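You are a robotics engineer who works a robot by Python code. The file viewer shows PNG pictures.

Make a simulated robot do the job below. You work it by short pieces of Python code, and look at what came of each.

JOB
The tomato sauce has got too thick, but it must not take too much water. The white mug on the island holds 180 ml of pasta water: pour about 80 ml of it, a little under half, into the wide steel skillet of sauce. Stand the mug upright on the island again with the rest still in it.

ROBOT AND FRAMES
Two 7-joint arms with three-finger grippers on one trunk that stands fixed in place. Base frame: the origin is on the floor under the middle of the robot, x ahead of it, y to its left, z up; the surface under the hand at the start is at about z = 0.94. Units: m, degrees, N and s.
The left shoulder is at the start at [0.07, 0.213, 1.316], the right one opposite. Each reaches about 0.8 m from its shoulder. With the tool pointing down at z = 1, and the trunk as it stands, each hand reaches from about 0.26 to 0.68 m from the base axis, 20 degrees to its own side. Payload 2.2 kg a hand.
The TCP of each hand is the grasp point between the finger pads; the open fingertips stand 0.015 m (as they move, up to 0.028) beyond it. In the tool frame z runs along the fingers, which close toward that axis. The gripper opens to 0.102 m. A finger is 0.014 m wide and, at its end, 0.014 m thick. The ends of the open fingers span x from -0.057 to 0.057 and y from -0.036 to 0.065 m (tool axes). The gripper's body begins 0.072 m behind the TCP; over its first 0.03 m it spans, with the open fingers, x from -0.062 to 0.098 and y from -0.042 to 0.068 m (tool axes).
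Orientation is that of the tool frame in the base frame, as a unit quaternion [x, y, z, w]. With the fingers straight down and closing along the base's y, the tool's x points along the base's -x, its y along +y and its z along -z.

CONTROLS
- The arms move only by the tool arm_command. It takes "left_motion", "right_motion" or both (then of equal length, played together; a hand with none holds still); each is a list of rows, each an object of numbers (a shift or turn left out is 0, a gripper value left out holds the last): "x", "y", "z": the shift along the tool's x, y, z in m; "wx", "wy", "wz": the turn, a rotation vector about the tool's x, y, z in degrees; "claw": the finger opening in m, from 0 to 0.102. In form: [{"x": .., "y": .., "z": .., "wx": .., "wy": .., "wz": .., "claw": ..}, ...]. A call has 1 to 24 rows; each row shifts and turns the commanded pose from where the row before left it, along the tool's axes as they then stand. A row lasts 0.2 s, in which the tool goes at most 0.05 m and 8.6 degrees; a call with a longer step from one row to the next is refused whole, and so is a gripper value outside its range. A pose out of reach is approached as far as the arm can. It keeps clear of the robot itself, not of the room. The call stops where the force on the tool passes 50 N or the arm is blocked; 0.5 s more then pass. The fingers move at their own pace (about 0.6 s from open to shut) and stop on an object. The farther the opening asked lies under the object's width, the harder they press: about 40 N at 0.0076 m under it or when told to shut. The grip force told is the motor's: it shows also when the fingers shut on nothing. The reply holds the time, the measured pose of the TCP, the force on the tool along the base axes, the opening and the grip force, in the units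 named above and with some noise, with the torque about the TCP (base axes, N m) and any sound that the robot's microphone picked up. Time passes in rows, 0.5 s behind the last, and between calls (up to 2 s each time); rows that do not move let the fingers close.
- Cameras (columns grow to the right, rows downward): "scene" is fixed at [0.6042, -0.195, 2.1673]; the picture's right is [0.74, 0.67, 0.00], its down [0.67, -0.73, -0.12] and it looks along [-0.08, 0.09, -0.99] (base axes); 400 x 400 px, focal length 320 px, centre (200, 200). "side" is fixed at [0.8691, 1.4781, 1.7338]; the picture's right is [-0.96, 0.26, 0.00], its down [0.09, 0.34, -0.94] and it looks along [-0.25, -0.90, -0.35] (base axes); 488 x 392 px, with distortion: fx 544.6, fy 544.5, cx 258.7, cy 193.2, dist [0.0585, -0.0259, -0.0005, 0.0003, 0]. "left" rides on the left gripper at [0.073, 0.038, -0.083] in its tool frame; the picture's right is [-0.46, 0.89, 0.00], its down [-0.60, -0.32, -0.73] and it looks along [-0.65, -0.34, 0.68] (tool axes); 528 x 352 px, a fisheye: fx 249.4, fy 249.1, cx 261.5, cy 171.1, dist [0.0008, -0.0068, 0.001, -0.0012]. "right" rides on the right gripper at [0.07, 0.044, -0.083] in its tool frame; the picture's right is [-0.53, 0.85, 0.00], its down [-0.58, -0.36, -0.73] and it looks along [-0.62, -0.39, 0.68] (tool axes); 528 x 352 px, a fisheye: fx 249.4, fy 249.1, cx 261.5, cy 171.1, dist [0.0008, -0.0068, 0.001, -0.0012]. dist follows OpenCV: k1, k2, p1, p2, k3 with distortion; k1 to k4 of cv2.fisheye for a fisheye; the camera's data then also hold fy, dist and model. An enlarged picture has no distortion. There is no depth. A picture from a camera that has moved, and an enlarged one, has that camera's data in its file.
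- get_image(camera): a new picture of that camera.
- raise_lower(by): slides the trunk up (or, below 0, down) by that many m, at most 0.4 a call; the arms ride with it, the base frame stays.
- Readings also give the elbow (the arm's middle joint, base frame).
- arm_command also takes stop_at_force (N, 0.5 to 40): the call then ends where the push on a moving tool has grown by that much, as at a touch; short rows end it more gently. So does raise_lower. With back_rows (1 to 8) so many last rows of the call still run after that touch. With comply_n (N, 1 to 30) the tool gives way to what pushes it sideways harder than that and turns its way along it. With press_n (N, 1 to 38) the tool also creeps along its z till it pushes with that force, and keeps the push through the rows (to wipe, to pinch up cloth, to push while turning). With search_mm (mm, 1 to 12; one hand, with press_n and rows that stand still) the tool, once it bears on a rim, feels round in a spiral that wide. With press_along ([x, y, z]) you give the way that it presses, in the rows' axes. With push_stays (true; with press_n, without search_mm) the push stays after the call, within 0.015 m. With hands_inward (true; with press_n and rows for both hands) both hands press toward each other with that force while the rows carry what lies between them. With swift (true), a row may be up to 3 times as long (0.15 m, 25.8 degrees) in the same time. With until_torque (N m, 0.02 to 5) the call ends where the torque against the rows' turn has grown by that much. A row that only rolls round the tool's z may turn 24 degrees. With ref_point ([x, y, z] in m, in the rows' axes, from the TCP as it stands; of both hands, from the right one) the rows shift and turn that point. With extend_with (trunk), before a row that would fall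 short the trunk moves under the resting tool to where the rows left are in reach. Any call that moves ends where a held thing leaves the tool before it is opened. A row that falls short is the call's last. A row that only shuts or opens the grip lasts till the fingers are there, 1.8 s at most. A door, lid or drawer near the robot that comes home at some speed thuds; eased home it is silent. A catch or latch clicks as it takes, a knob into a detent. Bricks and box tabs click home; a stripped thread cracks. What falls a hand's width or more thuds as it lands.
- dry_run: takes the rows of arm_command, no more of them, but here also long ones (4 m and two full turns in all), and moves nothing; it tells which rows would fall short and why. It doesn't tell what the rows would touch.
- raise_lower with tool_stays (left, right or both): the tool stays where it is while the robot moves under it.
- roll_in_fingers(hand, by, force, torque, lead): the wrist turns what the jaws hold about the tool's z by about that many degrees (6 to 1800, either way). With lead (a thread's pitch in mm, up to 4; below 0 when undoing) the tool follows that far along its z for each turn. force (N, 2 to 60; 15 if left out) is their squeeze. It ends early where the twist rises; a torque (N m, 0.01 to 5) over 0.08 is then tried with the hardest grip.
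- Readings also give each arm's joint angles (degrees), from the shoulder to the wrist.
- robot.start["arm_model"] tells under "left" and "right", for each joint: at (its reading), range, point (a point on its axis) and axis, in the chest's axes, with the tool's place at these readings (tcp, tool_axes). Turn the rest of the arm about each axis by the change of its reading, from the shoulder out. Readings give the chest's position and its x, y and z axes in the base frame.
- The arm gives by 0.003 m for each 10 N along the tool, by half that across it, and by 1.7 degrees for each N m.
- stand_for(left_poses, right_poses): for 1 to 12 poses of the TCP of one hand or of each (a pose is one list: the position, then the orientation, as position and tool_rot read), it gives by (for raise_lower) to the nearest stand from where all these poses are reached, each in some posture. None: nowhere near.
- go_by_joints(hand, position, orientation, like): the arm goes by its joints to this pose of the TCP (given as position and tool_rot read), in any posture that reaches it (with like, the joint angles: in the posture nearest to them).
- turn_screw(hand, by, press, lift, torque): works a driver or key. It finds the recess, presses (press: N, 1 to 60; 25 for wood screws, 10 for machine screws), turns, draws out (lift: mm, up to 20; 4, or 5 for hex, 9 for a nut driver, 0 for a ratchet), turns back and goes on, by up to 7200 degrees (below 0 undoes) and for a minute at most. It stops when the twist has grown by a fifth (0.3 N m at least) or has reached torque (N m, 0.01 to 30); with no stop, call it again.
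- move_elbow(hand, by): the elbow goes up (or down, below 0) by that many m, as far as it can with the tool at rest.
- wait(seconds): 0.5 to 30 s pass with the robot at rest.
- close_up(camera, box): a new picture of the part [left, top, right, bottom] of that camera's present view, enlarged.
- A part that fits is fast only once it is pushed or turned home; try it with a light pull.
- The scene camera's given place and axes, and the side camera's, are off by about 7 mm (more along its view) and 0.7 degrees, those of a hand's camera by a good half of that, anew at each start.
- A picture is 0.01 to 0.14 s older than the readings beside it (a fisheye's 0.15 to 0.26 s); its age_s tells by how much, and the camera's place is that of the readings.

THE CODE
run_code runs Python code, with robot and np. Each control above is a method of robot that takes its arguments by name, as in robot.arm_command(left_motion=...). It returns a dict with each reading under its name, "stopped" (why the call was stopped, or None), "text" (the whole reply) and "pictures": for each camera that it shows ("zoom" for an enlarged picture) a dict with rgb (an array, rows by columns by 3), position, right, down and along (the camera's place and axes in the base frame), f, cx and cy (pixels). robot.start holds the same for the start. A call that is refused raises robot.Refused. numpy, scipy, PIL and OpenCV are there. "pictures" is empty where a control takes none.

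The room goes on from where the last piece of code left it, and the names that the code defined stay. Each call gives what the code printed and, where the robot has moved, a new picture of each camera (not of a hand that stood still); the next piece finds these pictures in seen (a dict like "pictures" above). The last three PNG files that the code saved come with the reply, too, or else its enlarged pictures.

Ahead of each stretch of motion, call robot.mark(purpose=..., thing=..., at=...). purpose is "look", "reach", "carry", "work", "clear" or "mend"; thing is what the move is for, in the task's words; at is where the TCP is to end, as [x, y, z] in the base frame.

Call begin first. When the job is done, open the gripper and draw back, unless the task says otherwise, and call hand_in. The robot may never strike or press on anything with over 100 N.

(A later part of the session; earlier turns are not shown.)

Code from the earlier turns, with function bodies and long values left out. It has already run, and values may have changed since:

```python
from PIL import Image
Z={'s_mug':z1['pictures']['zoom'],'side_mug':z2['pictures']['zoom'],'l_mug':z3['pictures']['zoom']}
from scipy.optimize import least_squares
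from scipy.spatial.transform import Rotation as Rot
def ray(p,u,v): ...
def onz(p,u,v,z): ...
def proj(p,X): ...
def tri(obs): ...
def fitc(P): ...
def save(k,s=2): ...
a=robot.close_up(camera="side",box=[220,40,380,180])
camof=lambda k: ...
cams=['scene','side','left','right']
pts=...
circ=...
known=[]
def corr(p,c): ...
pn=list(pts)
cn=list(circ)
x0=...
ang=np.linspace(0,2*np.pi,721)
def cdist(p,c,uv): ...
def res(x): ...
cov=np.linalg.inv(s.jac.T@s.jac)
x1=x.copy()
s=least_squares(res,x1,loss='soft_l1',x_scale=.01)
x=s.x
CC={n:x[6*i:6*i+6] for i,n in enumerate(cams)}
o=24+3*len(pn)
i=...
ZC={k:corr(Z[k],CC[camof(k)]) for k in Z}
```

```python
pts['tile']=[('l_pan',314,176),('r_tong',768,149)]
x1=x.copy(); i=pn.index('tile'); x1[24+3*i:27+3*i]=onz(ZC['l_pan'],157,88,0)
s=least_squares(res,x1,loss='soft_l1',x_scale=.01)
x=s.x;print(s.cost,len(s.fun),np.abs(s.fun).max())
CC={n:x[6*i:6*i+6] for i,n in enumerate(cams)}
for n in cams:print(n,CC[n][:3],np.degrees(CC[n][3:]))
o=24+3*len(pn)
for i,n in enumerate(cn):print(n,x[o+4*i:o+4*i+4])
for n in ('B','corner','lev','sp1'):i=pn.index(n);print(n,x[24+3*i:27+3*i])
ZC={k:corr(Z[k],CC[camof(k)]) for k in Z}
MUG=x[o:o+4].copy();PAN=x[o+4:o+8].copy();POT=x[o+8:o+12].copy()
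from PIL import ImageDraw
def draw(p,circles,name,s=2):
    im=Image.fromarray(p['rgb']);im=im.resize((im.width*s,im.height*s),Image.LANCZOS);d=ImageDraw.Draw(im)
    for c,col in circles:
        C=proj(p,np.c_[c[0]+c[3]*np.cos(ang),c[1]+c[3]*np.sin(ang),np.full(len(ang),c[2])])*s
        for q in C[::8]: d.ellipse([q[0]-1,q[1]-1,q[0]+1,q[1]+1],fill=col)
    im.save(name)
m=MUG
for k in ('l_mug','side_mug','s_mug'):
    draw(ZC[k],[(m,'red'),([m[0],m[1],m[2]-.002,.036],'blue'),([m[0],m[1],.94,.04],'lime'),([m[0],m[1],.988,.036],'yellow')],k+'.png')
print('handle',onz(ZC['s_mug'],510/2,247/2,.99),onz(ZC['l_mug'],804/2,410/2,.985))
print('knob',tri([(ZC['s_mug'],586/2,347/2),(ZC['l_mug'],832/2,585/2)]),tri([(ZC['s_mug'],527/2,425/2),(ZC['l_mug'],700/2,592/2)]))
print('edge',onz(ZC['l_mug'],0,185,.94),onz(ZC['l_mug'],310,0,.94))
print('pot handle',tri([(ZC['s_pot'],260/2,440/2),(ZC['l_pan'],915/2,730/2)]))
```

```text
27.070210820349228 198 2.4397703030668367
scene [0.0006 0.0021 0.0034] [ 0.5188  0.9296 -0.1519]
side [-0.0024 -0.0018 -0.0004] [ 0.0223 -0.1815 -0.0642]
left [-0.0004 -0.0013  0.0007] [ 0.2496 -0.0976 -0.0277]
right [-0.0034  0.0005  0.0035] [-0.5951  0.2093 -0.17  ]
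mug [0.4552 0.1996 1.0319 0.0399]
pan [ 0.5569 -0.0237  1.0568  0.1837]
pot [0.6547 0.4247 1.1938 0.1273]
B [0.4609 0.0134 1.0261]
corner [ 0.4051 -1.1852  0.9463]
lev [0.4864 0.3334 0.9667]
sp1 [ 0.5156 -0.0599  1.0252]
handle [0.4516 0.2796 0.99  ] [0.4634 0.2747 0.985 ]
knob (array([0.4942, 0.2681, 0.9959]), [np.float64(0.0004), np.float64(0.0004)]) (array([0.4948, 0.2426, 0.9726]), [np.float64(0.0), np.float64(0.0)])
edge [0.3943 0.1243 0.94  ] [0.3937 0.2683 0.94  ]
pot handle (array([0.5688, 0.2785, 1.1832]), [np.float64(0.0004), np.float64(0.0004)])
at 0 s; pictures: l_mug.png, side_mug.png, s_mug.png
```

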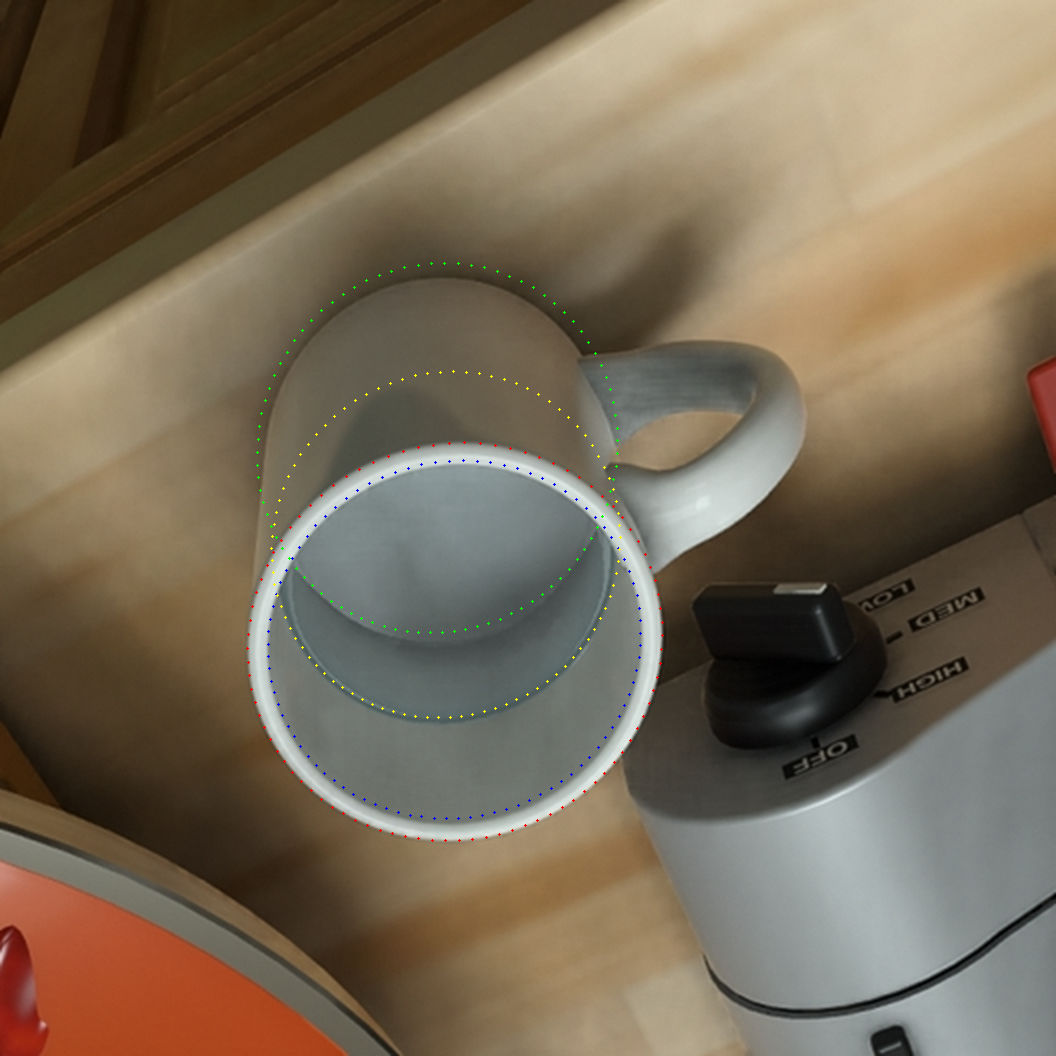

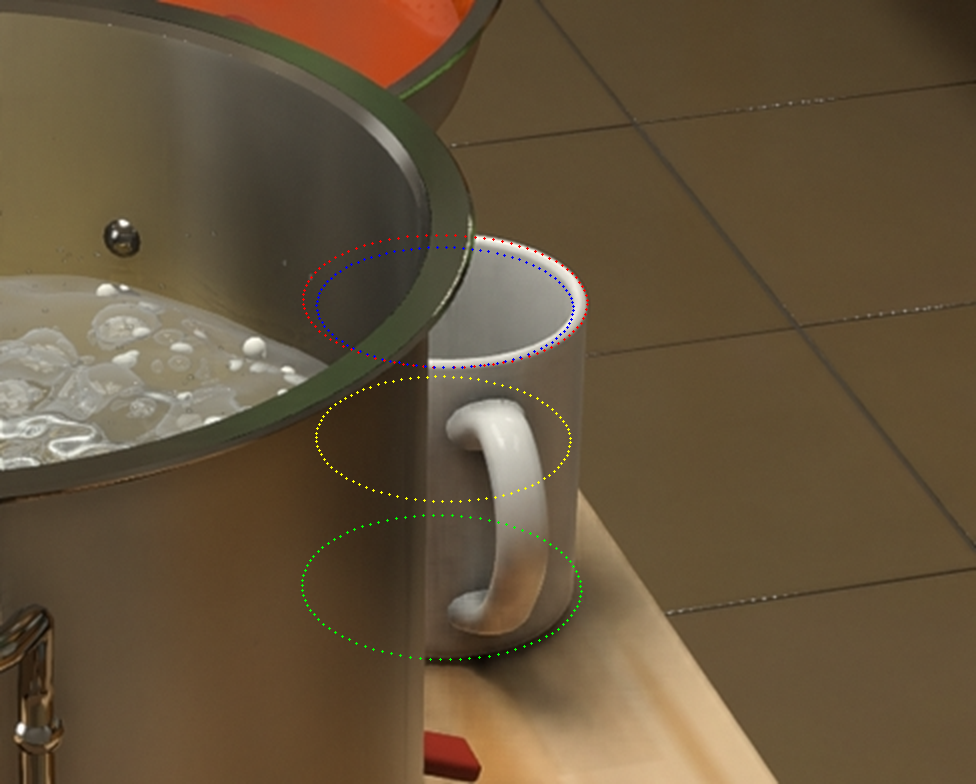

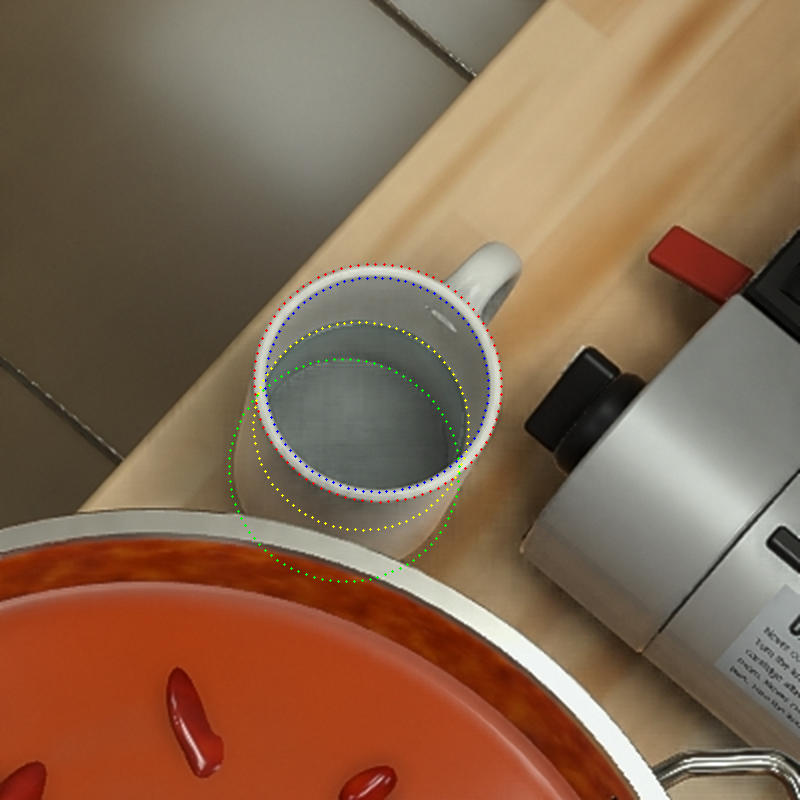

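```python
print('front top right',tri([(ZC['s_mug'],740/2,293/2),(ZC['l_pan'],868/2,431/2),(ZC['r_pan'],824/2,349/2)]))
print('corner',tri([(ZC['s_mug'],522/2,548/2),(ZC['l_mug'],622/2,760/2),(ZC['r_pan'],522/2,495/2)]))
print('seam left',tri([(ZC['s_mug'],642/2,652/2),(ZC['l_mug'],703/2,958/2),(ZC['r_pan'],521/2,588/2)]))
print('seam right',tri([(ZC['s_pot'],228/2,498/2),(ZC['l_pan'],891/2,514/2),(ZC['r_pan'],786/2,483/2)]))
def onx(p,u,v,xx):
    o,d=ray(p,u,v); return o+d*(xx-o[0])/d[0]
for uv in [(622,760),(640,805),(700,822),(800,810),(900,750),(1056,645)]:
    print(uv,onx(ZC['l_mug'],uv[0]/2,uv[1]/2,.522))
# camera housing on the left hand, from the side view
P=np.array(robot.start['left_position']);R=Rot.from_quat(robot.start['left_tool_rot']).as_matrix()
e=R@np.array([np.cos(np.radians(27.5)),np.sin(np.radians(27.5)),0]);n=np.cross(e,[0,0,1])
for uv in [(896,440),(862,477),(826,438),(862,402)]:
    o,d=ray(ZC['side_hand'],uv[0]/2,uv[1]/2);X=o+d*((P-o)@n)/(d@n);print('cam',round((X-P)@e,3),round((X-P)[2],3))
e=R@np.array([np.cos(np.radians(210)),np.sin(np.radians(210)),0]);n=np.cross(e,[0,0,1])
for uv in [(485,552),(500,552),(500,650),(528,650),(492,575)]:
    o,d=ray(ZC['side_hand'],uv[0]/2,uv[1]/2);X=o+d*((P-o)@n)/(d@n);print('finger',round((X-P)@e,3),round((X-P)[2],3))
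def vol(th,H=.087,rt=.036,rb=.034,head=0):
    z=(np.arange(600)+.5)/600*H; r=rb+(rt-rb)*z/H; t=np.radians(th)
    x0=rt-((H-z)*np.cos(t)+head)/np.sin(t); c=np.clip(x0/r,-1,1)
    return (r**2*(np.arccos(c)-c*np.sqrt(1-c*c))).mean()*H*1e6
print([(t,round(vol(t))) for t in range(44,70,2)])
```

```text
front top right (array([0.5198, 0.3128, 1.0029]), [np.float64(0.0008), np.float64(0.0029), np.float64(0.0022)])
corner (array([0.5213, 0.2107, 0.9659]), [np.float64(0.0005), np.float64(0.0056), np.float64(0.0056)])
seam left (array([0.5754, 0.2088, 0.9731]), [np.float64(0.0006), np.float64(0.0064), np.float64(0.0059)])
seam right (array([0.5741, 0.3109, 1.0098]), [np.float64(0.0003), np.float64(0.0012), np.float64(0.0014)])
(622, 760) [0.522  0.213  0.9757]
(640, 805) [0.522  0.2151 0.9971]
(700, 822) [0.522  0.2271 1.0138]
(800, 810) [0.522  0.2477 1.0254]
(900, 750) [0.522  0.2701 1.0198]
(1056, 645) [0.522  0.3052 1.0073]
cam 0.108 0.092
cam 0.094 0.075
cam 0.077 0.092
cam 0.092 0.109
finger 0.072 0.032
finger 0.065 0.032
finger 0.064 -0.014
finger 0.051 -0.013
finger 0.069 0.021
[(44, 198), (46, 188), (48, 178), (50, 167), (52, 155), (54, 143), (56, 131), (58, 119), (60, 107), (62, 96), (64, 85), (66, 75), (68, 65)]
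at 0 s; pictures: none, as the robot has not moved
```

```python
from scipy.spatial.transform import Slerp
last=robot.start
def pose(r=None):
    r=r or last
    return np.array(r['left_position']),Rot.from_quat(r['left_tool_rot'])
RD=Rot.from_quat([0,1,0,0])
def Rz(d):return Rot.from_euler('z',d,degrees=True)
def rows(P,R,poses,claw=None):
    out=[]
    for p,r in poses:
        d=R.inv().apply(p-P);w=np.degrees((R.inv()*r).as_rotvec())
        row=dict(x=float(d[0]),y=float(d[1]),z=float(d[2]),wx=float(w[0]),wy=float(w[1]),wz=float(w[2]))
        if claw is not None: row['claw']=claw
        out.append(row);P,R=np.array(p),r
    return out
ss=lambda t:(lambda u:u*u*(3-2*u))(np.clip(t,0,1))
eL=np.array([np.cos(np.radians(30)),np.sin(np.radians(30)),0])   # lip direction in the tool frame
LIP=eL*.039+np.array([0,0,-.019])
def Rpour(az,tilt):
    e=np.array([np.cos(np.radians(az)),np.sin(np.radians(az)),0])
    return Rot.from_rotvec(np.cross([0,0,1],e)*np.radians(tilt))*Rz(az-150)*RD
def lippose(lip,az,tilt):
    r=Rpour(az,tilt);return np.array(lip)-r.apply(LIP),r
P,R=pose()
RG=Rpour(182,0)
for az in (182,160,145,130):
    way=[(np.array([.455,.2,1.10]),RG),(np.array([.455,.2,1.014]),RG),(np.array([.455,.2,1.16]),RG),lippose([.54,.05,1.17],az,10),lippose([.565,.02,1.125],az,45),lippose([.565,.02,1.105],az,63)]
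    print(az,[w[0] for w in way[-2:]],way[-1][1].apply([0,0,1]))
    print(robot.dry_run(left_motion=rows(P,R,way))['text'])
```

```text
182 [array([0.606 , 0.0214, 1.1391]), array([0.5996, 0.0212, 1.1311])] [ 0.8905  0.0311 -0.454 ]
left hand would fall short: row 4, 5, 6 (row 4: joint 1, 2 at its end (1 is at the shoulder); short by 0.117 m and 6.0 degrees; another posture of the arm reaches the last pose; with extend_with the robot looks for a place from which the rows are in reach)
160 [array([0.6035, 0.006 , 1.1391]), array([0.5975, 0.0082, 1.1311])] [ 0.8373 -0.3047 -0.454 ]
left hand would fall short: row 4, 5, 6 (row 4: joint 1, 2 at its end (1 is at the shoulder); short by 0.124 m and 15.0 degrees; another posture of the arm reaches the last pose; with extend_with the robot looks for a place from which the rows are in reach)
145 [array([ 0.5986, -0.0035,  1.1391]), array([0.5934, 0.0001, 1.1311])] [ 0.7299 -0.5111 -0.454 ]
left hand would fall short: row 4, 5, 6 (row 4: joint 1, 2 at its end (1 is at the shoulder); short by 0.127 m and 23.0 degrees; another posture of the arm reaches the last pose; with extend_with the robot looks for a place from which the rows are in reach)
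130 [array([ 0.5914, -0.0114,  1.1391]), array([ 0.5873, -0.0065,  1.1311])] [ 0.5727 -0.6826 -0.454 ]
left hand would fall short: row 4, 5, 6 (row 4: joint 1, 2 at its end (1 is at the shoulder); short by 0.128 m and 31.0 degrees; another posture of the arm reaches the last pose; with extend_with the robot looks for a place from which the rows are in reach)
at 0 s; pictures: scene, side
```

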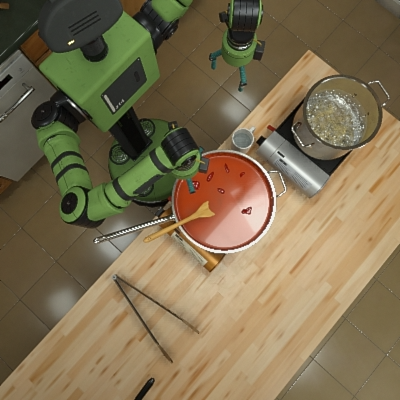

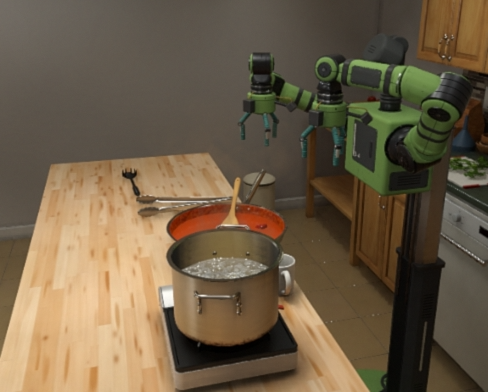

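```python
AM=robot.start['arm_model'];CH=np.array(robot.start['chest position'])
def fk(q,hand='left',ch=None):
    m=AM[hand];Rm=np.eye(3);t=np.zeros(3);J=[];A=[]
    for i in range(7):
        p=np.array(m['point'][i]);a=np.array(m['axis'][i]);a=a/np.linalg.norm(a)
        J.append(Rm@p+t);A.append(Rm@a)
        Ri=Rot.from_rotvec(a*np.radians(q[i]-m['at'][i])).as_matrix()
        t=Rm@(p-Ri@p)+t;Rm=Rm@Ri
    c=CH if ch is None else ch
    return Rm@np.array(m['tcp'])+t+c,Rot.from_matrix(Rm@np.array(m['tool_axes']).T),np.array(J)+c,np.array(A)
def ik(p,r,q0,hand='left',w=1e-4):
    lo,hi=np.array(AM[hand]['range']).T
    def f(q):
        a,b,_,_=fk(q,hand);return np.r_[(a-p)*10,(b*r.inv()).as_rotvec()*3,(q-q0)*w]
    s=least_squares(f,np.clip(q0,lo+.1,hi-.1),bounds=(lo,hi),x_scale=30)
    return s.x,np.linalg.norm(s.fun[:6])
q0=np.array(robot.start['left_joint angles'])
rng=np.random.default_rng(0);lo,hi=np.array(AM['left']['range']).T
def sols(p,r,n=40):
    out=[]
    for i in range(n):
        q,e=ik(p,r,lo+(hi-lo)*rng.random(7),w=1e-5)
        if e<2e-3: out.append(q)
    out.sort(key=lambda q:(q[1]>90,fk(q)[2][3][2]))
    return out
for nm,(p,r) in (('pre',(np.array([.45,.2,1.11]),RG)),('pour',lippose([.565,.02,1.105],145,63))):
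    print(nm)
    for q in sols(p,r,50): print(np.round(q),fk(q)[2][3])
```

```text
pre
[  60.   42.  -49.  110.   75. -115.   89.] [0.2865 0.3983 1.2128]
[  60.   42.  -49.  110.   75. -115.   89.] [0.2865 0.3983 1.2128]
[  60.   42.  -49.  110.   75. -115.   89.] [0.2865 0.3983 1.2128]
[  60.   42.  -49.  110.   75. -115.   89.] [0.2865 0.3983 1.2128]
[  60.   42.  -49.  110.   75. -115.   89.] [0.2865 0.3983 1.2128]
[  60.   42.  -49.  110. -105.  115.  -91.] [0.2865 0.3984 1.2128]
[  60.   42.  -49.  110. -105.  115.  -91.] [0.2865 0.3984 1.2128]
[ 75.  48. -69. 110. -96. 102. -89.] [0.2861 0.4198 1.2673]
[ 76.  48. -70. 110. -96. 102. -89.] [0.2861 0.4205 1.2702]
[ 86.  50. -84. 110.  89. -94.  92.] [0.2856 0.4257 1.3047]
[ 97.  50. -97. 110.  93. -87.  92.] [0.2849 0.4256 1.337 ]
[ 104.   49. -107.  110.   97.  -81.   91.] [0.2843 0.4222 1.3619]
[ 111.   47. -115.  110.  100.  -77.   90.] [0.2837 0.4169 1.3834]
[ 113.   47. -118.  110.  -79.   75.  -90.] [0.2834 0.4147 1.3904]
[ 115.   46. -121.  110.  -77.   73.  -90.] [0.2831 0.411  1.4006]
[ 125.   40. -135.  110.  110.  -64.   87.] [0.2816 0.3915 1.4389]
[ 132.   33. -146.  110.  118.  -55.   82.] [0.28   0.3644 1.4732]
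[ 133.   32. -147.  110.  119.  -54.   82.] [0.2798 0.3614 1.4762]
[-66. 134.  60. 110. 102. -74.  90.] [0.2833 0.413  1.3954]
[-66. 134.  60. 110. 102. -74.  90.] [0.2833 0.4128 1.3958]
[-60. 136.  53. 110. -74.  69. -91.] [0.2825 0.404  1.4167]
[-60. 137.  52. 110. -74.  68. -92.] [0.2824 0.4027 1.4192]
[-48. 147.  34. 110. -62.  55. -98.] [0.28   0.3638 1.4738]
[-48. 147.  34. 110. 118. -55.  82.] [0.28   0.3638 1.4738]
[-48. 147.  34. 110. 118. -55.  82.] [0.28   0.3638 1.4738]
pour
[ 24. -11. -11. 107.  16. -74.  10.] [0.2177 0.148  1.0593]
[ 27.  -1. -19. 107.  20. -70.  22.] [0.2327 0.1999 1.0604]
[ 24. -16.  -7. 107.  14. -75.   5.] [0.2121 0.1249 1.063 ]
[ 29.   3. -22. 107.  22. -69.  26.] [0.238  0.2163 1.0636]
[ 29.   3. -23. 107.  22. -69.  27.] [0.2387 0.2183 1.0641]
[ 29.   4. -23. 107.  22. -68.  27.] [0.2397 0.2212 1.0648]
[ 29.   4. -24. 107.  22. -68.  28.] [0.2406 0.2238 1.0655]
[ 23. -23.  -1. 107.  11. -77.  -2.] [0.2057 0.0946 1.072 ]
[ 23. -23.  -1. 107.  11. -77.  -2.] [0.2057 0.0946 1.072 ]
[ 33.  11. -31. 107.  24. -65.  37.] [0.2534 0.2579 1.0787]
[  34.   13.  -33.  107. -155.   64. -141.] [0.2572 0.2671 1.0836]
[ 35.  15. -35. 107.  25. -63.  41.] [0.2607 0.2753 1.0886]
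[ 48.  27. -54. 107.  28. -54.  61.] [0.2894 0.331  1.1431]
[ 48.  27. -54. 107.  28. -54.  61.] [0.2896 0.3313 1.1437]
[ 49.  27. -54. 107.  28. -54.  61.] [0.2898 0.3316 1.1441]
[ 54.  30. -61. 107.  28. -51.  68.] [0.2986 0.3441 1.166 ]
[  64.   34.  -74.  107. -153.   47. -101.] [0.3117 0.3581 1.2045]
[ 66.  34. -77. 107.  26. -46.  82.] [0.3148 0.3604 1.2147]
[ 67.  35. -79. 107.  26. -45.  83.] [0.3162 0.3613 1.2195]
[ 78.  35. -91. 107.  24. -42.  95.] [0.3264 0.3642 1.259 ]
[  79.   35.  -93.  107. -157.   41.  -83.] [0.3277 0.364  1.2648]
[  80.   35.  -94.  107. -157.   41.  -82.] [0.3283 0.3639 1.2671]
[  83.   35.  -98.  107. -158.   40.  -79.] [0.3307 0.3629 1.2786]
[ 83.  35. -98. 107.  22. -40. 102.] [0.331  0.3628 1.2799]
[  86.   35. -102.  107.   20.  -39.  106.] [0.3336 0.3608 1.2931]
[  92.   33. -109.  107.   18.  -37.  114.] [0.3372 0.3559 1.3139]
[  92.   33. -110.  107. -163.   37.  -65.] [0.3377 0.3551 1.3169]
[  94.   32. -112.  107. -164.   36.  -62.] [0.3389 0.3523 1.3256]
[ 109.   24. -132.  107.    3.  -33.  147.] [0.3446 0.3168 1.3911]
at 0 s; pictures: none, as the robot has not moved
```

```python
for pre in ([.452,.2,1.11],[.44,.2,1.14]):
  for like in ([104,49,-107,110,-83,81,-89],[90,50,-90,110,-90,90,-89]):
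    qg,e=ik(np.array(pre),RG,np.array(like,float));print(pre,np.round(qg),e)
    for t in np.linspace(0,1,11):
        p,r,J,_=fk(q0+(qg-q0)*t);print(' ',round(t,1),p,r.apply([0,0,1]),'elbow',J[3],'wrist',J[5])
```

```text
[0.452, 0.2, 1.11] [ 104.   49. -107.  110.  -83.   81.  -89.] 2.515890890483297e-07
  0.0 [0.3439 0.2296 1.3392] [-0.001   0.0004 -1.    ] elbow [0.1558 0.4316 1.5072] wrist [0.344  0.2296 1.5527]
  0.1 [0.3507 0.2907 1.3332] [ 0.062  -0.0695 -0.9957] elbow [0.1138 0.4617 1.4831] wrist [0.3374 0.3056 1.5457]
  0.2 [0.3519 0.3376 1.3119] [ 0.1077 -0.1591 -0.9814] elbow [0.0848 0.4861 1.446 ] wrist [0.3288 0.3716 1.5214]
  0.3 [0.3552 0.3633 1.2777] [ 0.1321 -0.2587 -0.9569] elbow [0.0726 0.5034 1.4018] wrist [0.3269 0.4185 1.482 ]
  0.4 [0.3652 0.3646 1.2375] [ 0.1302 -0.3539 -0.9262] elbow [0.0786 0.513  1.3574] wrist [0.3373 0.4401 1.4353]
  0.5 [0.3813 0.3434 1.1992] [ 0.1002 -0.4272 -0.8986] elbow [0.1013 0.5143 1.3197] wrist [0.3598 0.4346 1.3911]
  0.6 [0.3996 0.3061 1.1679] [ 0.0481 -0.4607 -0.8863] elbow [0.1368 0.5078 1.2946] wrist [0.3892 0.4044 1.3571]
  0.7 [0.4155 0.2623 1.1446] [-0.01   -0.439  -0.8984] elbow [0.1794 0.494  1.286 ] wrist [0.4176 0.3561 1.3364]
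  0.8 [0.4275 0.2235 1.1275] [-0.0509 -0.3534 -0.9341] elbow [0.2224 0.4741 1.2955] wrist [0.4383 0.299  1.327 ]
  0.9 [0.438  0.2001 1.1152] [-0.0517 -0.2037 -0.9777] elbow [0.2594 0.4494 1.3219] wrist [0.449  0.2436 1.324 ]
  1.0 [0.452 0.2   1.11 ] [ 0. -0. -1.] elbow [0.2851 0.4213 1.3623] wrist [0.4519 0.2    1.3235]
[0.452, 0.2, 1.11] [ 91.  50. -90. 110. -89.  91. -88.] 4.287637463753162e-07
  0.0 [0.3439 0.2296 1.3392] [-0.001   0.0004 -1.    ] elbow [0.1558 0.4316 1.5072] wrist [0.344  0.2296 1.5527]
  0.1 [0.3506 0.2903 1.3335] [ 0.0573 -0.0515 -0.997 ] elbow [0.1174 0.461  1.4832] wrist [0.3383 0.3013 1.5463]
  0.2 [0.3512 0.3385 1.3135] [ 0.0955 -0.1202 -0.9881] elbow [0.0902 0.4849 1.4479] wrist [0.3308 0.3642 1.5244]
  0.3 [0.3527 0.3682 1.281 ] [ 0.1133 -0.1997 -0.9733] elbow [0.0774 0.5022 1.4057] wrist [0.3284 0.4108 1.4888]
  0.4 [0.3597 0.3762 1.2417] [ 0.1093 -0.2788 -0.9541] elbow [0.0804 0.5122 1.3621] wrist [0.3363 0.4357 1.4454]
  0.5 [0.3732 0.3632 1.2024] [ 0.0834 -0.3427 -0.9357] elbow [0.0986 0.5145 1.3229] wrist [0.3553 0.4364 1.4022]
  0.6 [0.3908 0.3335 1.1687] [ 0.0402 -0.3756 -0.9259] elbow [0.1295 0.5092 1.2932] wrist [0.3821 0.4137 1.3664]
  0.7 [0.4087 0.294  1.1432] [-0.0084 -0.3631 -0.9317] elbow [0.1689 0.4967 1.2768] wrist [0.4104 0.3715 1.3421]
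  0.8 [0.4244 0.2531 1.1257] [-0.044  -0.2962 -0.9541] elbow [0.2116 0.4779 1.2758] wrist [0.4337 0.3164 1.3294]
  0.9 [0.4379 0.2195 1.1147] [-0.0463 -0.1728 -0.9839] elbow [0.2523 0.4537 1.2904] wrist [0.4477 0.2564 1.3248]
  1.0 [0.452 0.2   1.11 ] [ 0. -0. -1.] elbow [0.2861 0.4254 1.3191] wrist [0.4519 0.2    1.3235]
[0.44, 0.2, 1.14] [ 108.   50. -105.  112.  -80.   85.  -88.] 1.5474156507727403e-06
  0.0 [0.3439 0.2296 1.3392] [-0.001   0.0004 -1.    ] elbow [0.1558 0.4316 1.5072] wrist [0.344  0.2296 1.5527]
  0.1 [0.3481 0.2896 1.3348] [ 0.0605 -0.0658 -0.996 ] elbow [0.1128 0.4613 1.484 ] wrist [0.3351 0.3036 1.5475]
  0.2 [0.3472 0.335  1.3157] [ 0.1048 -0.1545 -0.9824] elbow [0.083  0.4854 1.4477] wrist [0.3248 0.3679 1.5254]
  0.3 [0.3491 0.3592 1.2845] [ 0.1287 -0.255  -0.9583] elbow [0.0703 0.5028 1.4041] wrist [0.3215 0.4137 1.4891]
  0.4 [0.358  0.36   1.2479] [ 0.127  -0.3517 -0.9275] elbow [0.0759 0.5126 1.3604] wrist [0.3308 0.4351 1.4459]
  0.5 [0.3733 0.3392 1.2136] [ 0.0976 -0.4261 -0.8994] elbow [0.0985 0.5145 1.3236] wrist [0.3524 0.4302 1.4056]
  0.6 [0.3909 0.3032 1.1863] [ 0.0465 -0.4598 -0.8868] elbow [0.1338 0.5088 1.2999] wrist [0.3809 0.4013 1.3756]
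  0.7 [0.4063 0.2611 1.1667] [-0.0102 -0.438  -0.8989] elbow [0.176 0.496 1.293] wrist [0.4084 0.3546 1.3586]
  0.8 [0.4177 0.2236 1.1529] [-0.0496 -0.3521 -0.9346] elbow [0.218  0.4771 1.3044] wrist [0.4283 0.2988 1.3525]
  0.9 [0.4275 0.2008 1.1434] [-0.0497 -0.2027 -0.978 ] elbow [0.2535 0.4535 1.3327] wrist [0.438  0.2441 1.3522]
  1.0 [0.44 0.2  1.14] [ 0. -0. -1.] elbow [0.2769 0.4264 1.3746] wrist [0.4399 0.2    1.3535]
[0.44, 0.2, 1.14] [ 94.  51. -88. 112. -86.  94. -87.] 1.9241108359393116e-06
  0.0 [0.3439 0.2296 1.3392] [-0.001   0.0004 -1.    ] elbow [0.1558 0.4316 1.5072] wrist [0.344  0.2296 1.5527]
  0.1 [0.348 0.289 1.335] [ 0.0552 -0.0487 -0.9973] elbow [0.1165 0.4606 1.484 ] wrist [0.3361 0.2995 1.5479]
  0.2 [0.3466 0.3356 1.317 ] [ 0.0918 -0.1174 -0.9888] elbow [0.0886 0.4843 1.4493] wrist [0.3269 0.3606 1.5281]
  0.3 [0.3466 0.3636 1.2873] [ 0.1091 -0.1983 -0.9741] elbow [0.0753 0.5016 1.4077] wrist [0.3233 0.4059 1.4952]
  0.4 [0.3527 0.3707 1.2514] [ 0.1052 -0.2791 -0.9545] elbow [0.0782 0.5118 1.3648] wrist [0.3301 0.4302 1.4551]
  0.5 [0.3654 0.3576 1.216 ] [ 0.08   -0.3444 -0.9354] elbow [0.0965 0.5146 1.3265] wrist [0.3482 0.4311 1.4157]
  0.6 [0.3823 0.3288 1.1863] [ 0.0378 -0.3777 -0.9251] elbow [0.1275 0.5099 1.298 ] wrist [0.3741 0.4094 1.3838]
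  0.7 [0.3995 0.2907 1.1647] [-0.0095 -0.3651 -0.9309] elbow [0.1668 0.4982 1.2832] wrist [0.4015 0.3686 1.3634]
  0.8 [0.4146 0.2514 1.1506] [-0.0438 -0.2976 -0.9537] elbow [0.2092 0.4803 1.2841] wrist [0.4238 0.3149 1.3542]
  0.9 [0.4272 0.219  1.1425] [-0.0453 -0.1736 -0.9838] elbow [0.2491 0.457  1.3009] wrist [0.4368 0.256  1.3525]
  1.0 [0.44 0.2  1.14] [ 0. -0. -1.] elbow [0.2814 0.4295 1.3317] wrist [0.4399 0.2    1.3535]
at 0 s; pictures: none, as the robot has not moved
```

```python
robot.mark(purpose="reach",thing="white mug",at=[.455,.2,1.014])
last=robot.go_by_joints(hand='left',position=[.454,.2,1.105],orientation=[float(v) for v in RG.as_quat()],like=[100,50,-101,110,-85,84,-89])
print(last['text'])
p=robot.get_image(camera='left')['pictures']['left']
c=proj(p,[.455,.2,1.0])[0];print(c)
a=robot.close_up(camera='left',box=[int(c[0]-100),max(0,int(c[1]-85)),int(c[0]+100),int(c[1]+105)]);Z['l_pre']=a['pictures']['zoom']
ZC['l_pre']=Z['l_pre']
draw(Z['l_pre'],[(MUG,'red')],'l_pre.png')
```

```text
time: 4.9
left_position: [0.4536, 0.1993, 1.1052]
left_tool_rot: [-0.275, 0.961, 0.0, 0.0]
left_ft_force: [-0.1, 0.3, 0.6]
left_wrist_torque: [0.01, 0.02, 0.01]
left_width: 0.1001
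left_gripper_force: 0.0
left_joint angles: [97.1, 49.3, -98.7, 108.9, -86.7, 85.5, -89.0]
left_elbow: [0.2862, 0.4245, 1.3395]
right_position: [0.4328, -0.0735, 1.3156]
right_tool_rot: [-0.002, 1.0, 0.0, 0.0]
right_ft_force: [0.0, 0.1, 0.0]
right_wrist_torque: [0.0, 0.0, 0.01]
right_width: 0.0997
right_gripper_force: 0.2
right_joint angles: [110.3, 24.4, -76.1, 92.3, -69.3, 110.6, -106.1]
right_elbow: [0.3365, -0.3137, 1.4237]
trunk travel left (down, up): [-0.854, 0.086]
chest position: [0.0001, -0.0003, 1.3158]
chest axes: [[1.0, 0.0, 0.0], [0.0, 1.0, 0.0], [0.0, 0.0, 1.0]]
[259.5885  70.6589]
at 5 s; pictures: scene, left, side, l_pre.png
```

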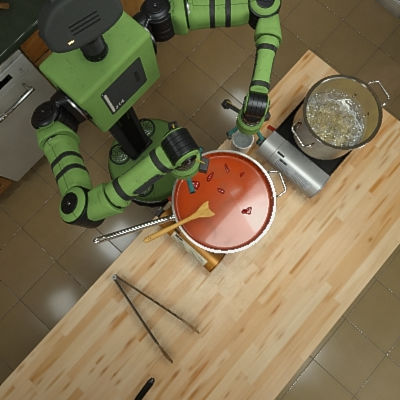

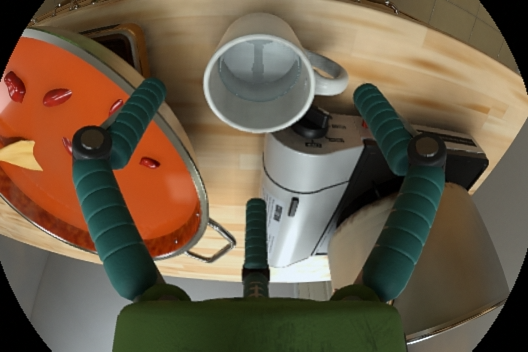

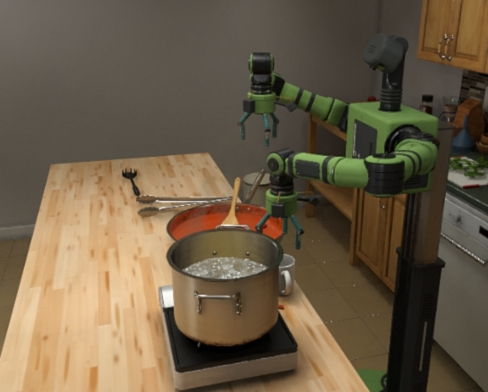

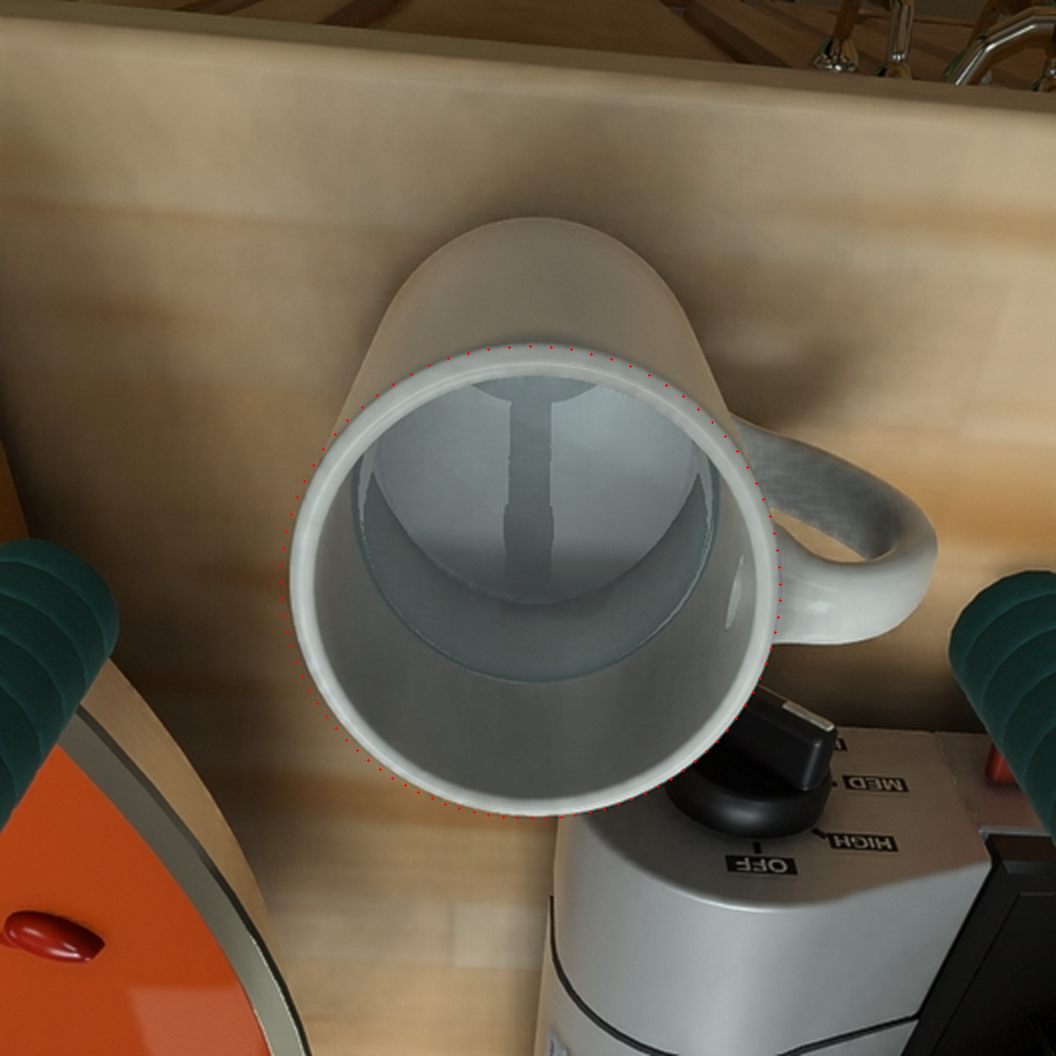

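```python
pp=Z['l_pre']
rim=[(535,343),(780,585),(533,817),(289,580),(362,412),(708,412),(706,750),(361,747)]
for z in (1.028,1.030,1.032): print(z,fitc([onz(pp,u/2,v/2,z) for u,v in rim]))
print('handle',onz(pp,936/2,560/2,.99))
for uv in [(560,830),(600,850),(680,895),(780,908)]: print(onx(pp,uv[0]/2,uv[1]/2,.521))
def show(r):
    print({k:r[k] for k in ('stopped','time','left_position','left_tool_rot','left_ft_force','left_wrist_torque','left_width','left_gripper_force','left_joint angles','left_elbow','chest position')})
    for l in r['text'].split('\n'):
        if not l.startswith(('left_','right_','time','trunk','chest')): print('  >>',l)
P,R=pose();G=np.array([.455,.2,1.014])
way=[(P+(G-P)*ss((i+1)/8),RG) for i in range(8)]
full=way+[(np.array([.455,.2,1.16]),RG),lippose([.54,.05,1.17],150,10),lippose([.565,.02,1.125],145,45),lippose([.565,.02,1.105],145,63)]
print(robot.dry_run(left_motion=rows(P,R,full))['text'])
last=robot.arm_command(left_motion=rows(P,R,way,claw=.096));show(last)
```

```text
1.028 (array([0.4568, 0.2003]), np.float64(0.040516856437896494), np.float64(0.00026359961570950925))
1.03 (array([0.4557, 0.2002]), np.float64(0.04000592508306888), np.float64(0.00026027553480521446))
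1.032 (array([0.4547, 0.2002]), np.float64(0.03949499372824192), np.float64(0.00025695145390094336))
handle [0.4582 0.2793 0.99  ]
[0.521  0.2104 1.0025]
[0.521  0.2193 1.0088]
[0.521  0.2363 1.0224]
[0.521  0.258  1.0248]
every row is in reach
{'stopped': None, 'time': 6.9, 'left_position': [0.4543, 0.1993, 1.015], 'left_tool_rot': [-0.275, 0.961, 0.0, 0.0], 'left_ft_force': [-0.2, -0.3, -0.2], 'left_wrist_torque': [0.02, -0.03, -0.02], 'left_width': 0.0939, 'left_gripper_force': 0.0, 'left_joint angles': [86.9, 47.6, -102.7, 105.9, -96.2, 76.3, -88.8], 'left_elbow': [0.2941, 0.4168, 1.2986], 'chest position': [0.0001, -0.0003, 1.3158]}
  >> left joints allow a turn about the tool's z of: [80.0, -260.0]
at 7 s; pictures: scene, left, side
```

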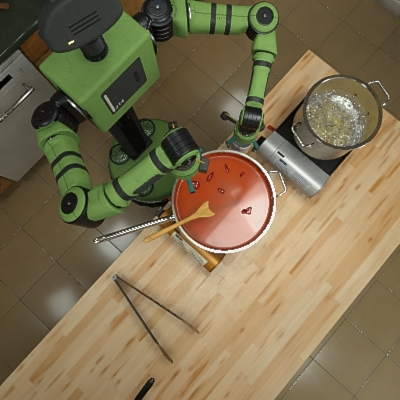

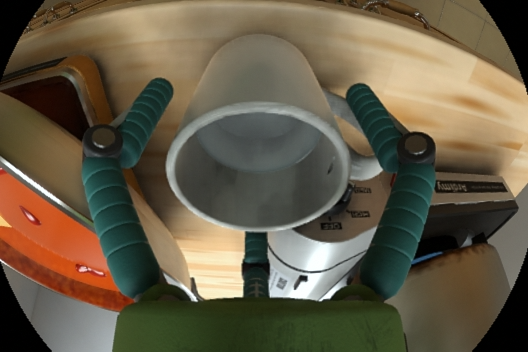

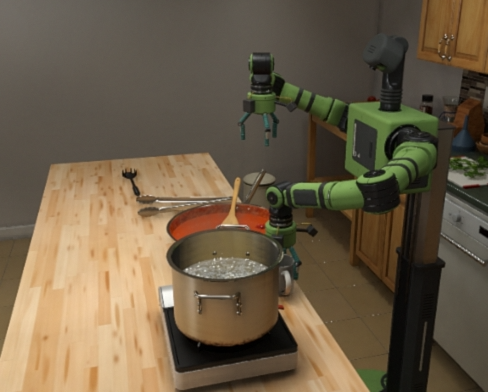

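```python
g=robot.get_image(camera='left');print(g['text'],list(g.keys()))
t=robot.wait(seconds=2);print(t['text']);TARE=t
last=robot.arm_command(left_motion=[dict(claw=.083),dict(claw=.069)]);show(last)
a=robot.close_up(camera='left',box=[140,20,390,250]);Z['l_grip']=a['pictures']['zoom'];Pg,Rg=pose()
draw(Z['l_grip'],[([.455,.2,1.031,.0397],'red')],'l_grip.png')
```

```text
taken ['stopped', 'text', 'taken', 'pictures']
time: 8.9
left_position: [0.4543, 0.1994, 1.0149]
left_tool_rot: [-0.275, 0.961, 0.0, 0.0]
left_ft_force: [-0.4, 0.0, -1.1]
left_mean force: [-0.1, -0.17, -0.04]
left_wrist_torque: [0.0, 0.01, 0.0]
left_width: 0.0939
left_gripper_force: 0.0
left_joint angles: [86.9, 47.6, -102.7, 105.9, -96.3, 76.3, -88.8]
left_elbow: [0.2942, 0.4161, 1.2977]
right_position: [0.4327, -0.0736, 1.3156]
right_tool_rot: [-0.001, 1.0, 0.0, 0.0]
right_ft_force: [0.6, -0.6, -0.5]
right_mean force: [-0.06, -0.09, 0.15]
right_wrist_torque: [-0.02, -0.02, -0.04]
right_width: 0.0997
right_gripper_force: 0.0
right_joint angles: [110.3, 24.5, -76.1, 92.3, -69.3, 110.6, -106.1]
right_elbow: [0.3365, -0.3137, 1.4237]
trunk travel left (down, up): [-0.854, 0.086]
chest position: [0.0001, -0.0003, 1.3158]
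chest axes: [[1.0, 0.0, 0.0], [0.0, 1.0, 0.0], [0.0, 0.0, 1.0]]
{'stopped': None, 'time': 10.2, 'left_position': [0.4542, 0.199, 1.0152], 'left_tool_rot': [-0.275, 0.961, 0.001, -0.001], 'left_ft_force': [-1.8, -1.4, -0.8], 'left_wrist_torque': [0.0, 0.03, 0.02], 'left_width': 0.0746, 'left_gripper_force': 39.8, 'left_joint angles': [86.9, 47.5, -102.7, 105.7, -96.1, 76.3, -89.0], 'left_elbow': [0.2964, 0.42, 1.2997], 'chest position': [-0.0001, -0.0006, 1.3157]}
  >> left joints allow a turn about the tool's z of: [80.0, -260.0]
at 10 s; pictures: scene, left, side, l_grip.png
```

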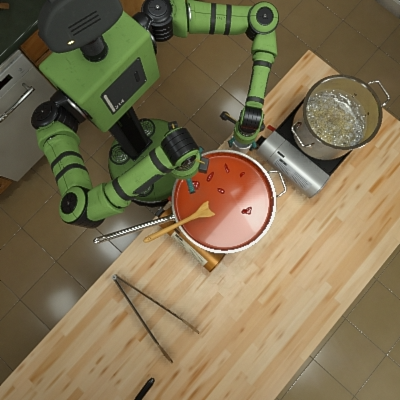

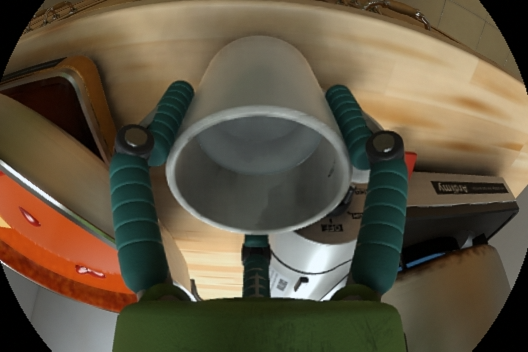

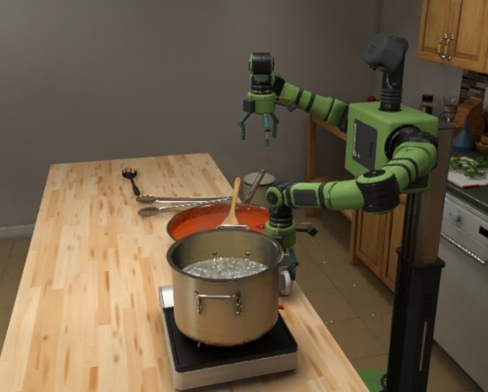

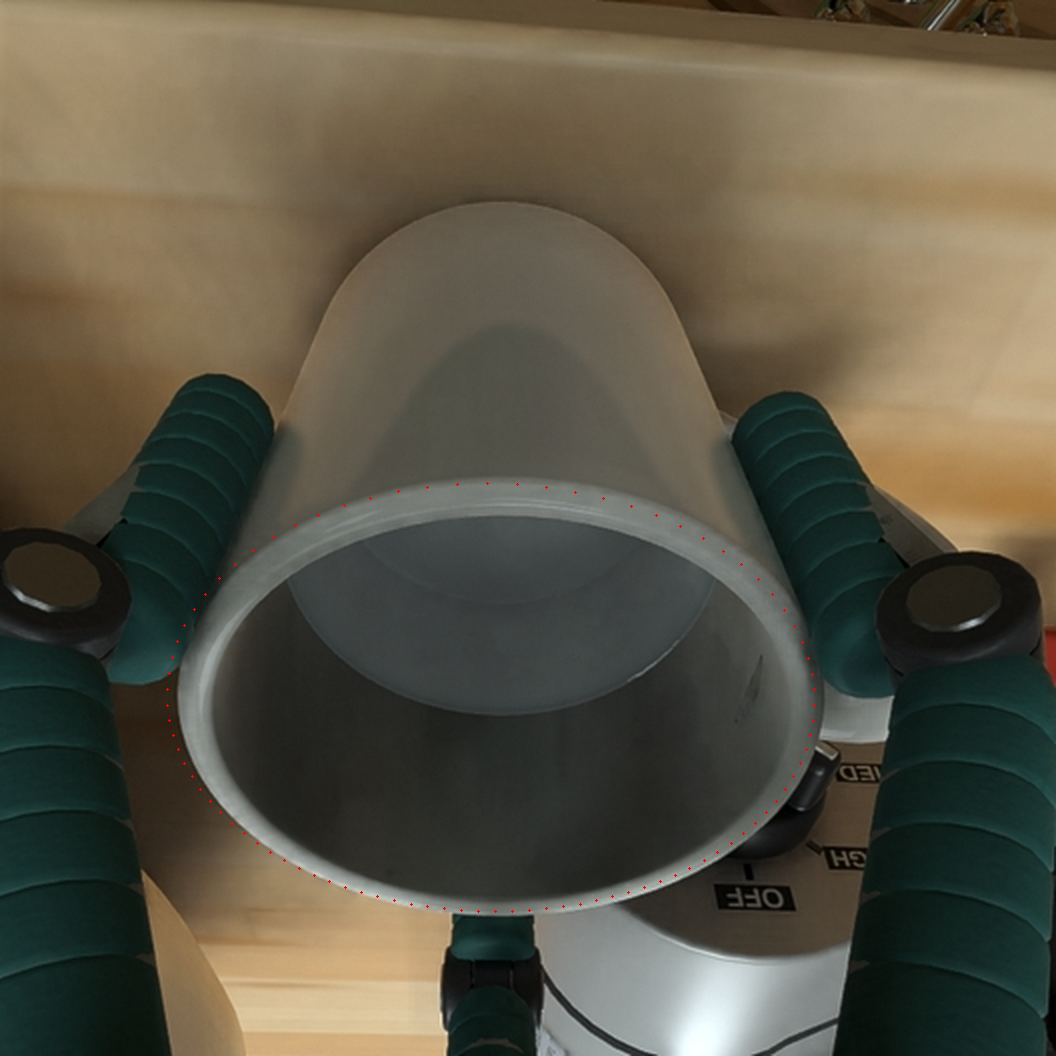

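```python
from scipy.ndimage import map_coordinates,gaussian_filter
def enh(p,name,box,lo,hi,s=4):
    g=p['rgb'].astype(float)[box[1]:box[3],box[0]:box[2]]
    im=Image.fromarray(np.clip((g-lo)/(hi-lo)*255,0,255).astype(np.uint8));im.resize((im.width*s,im.height*s),Image.BICUBIC).save(name)
enh(Z['l_pre'],'a.png',(140,160,400,420),60,190)
enh(Z['l_grip'],'b.png',(80,230,420,470),35,120,3)
```

```text
at 10 s; pictures: a.png, b.png
```

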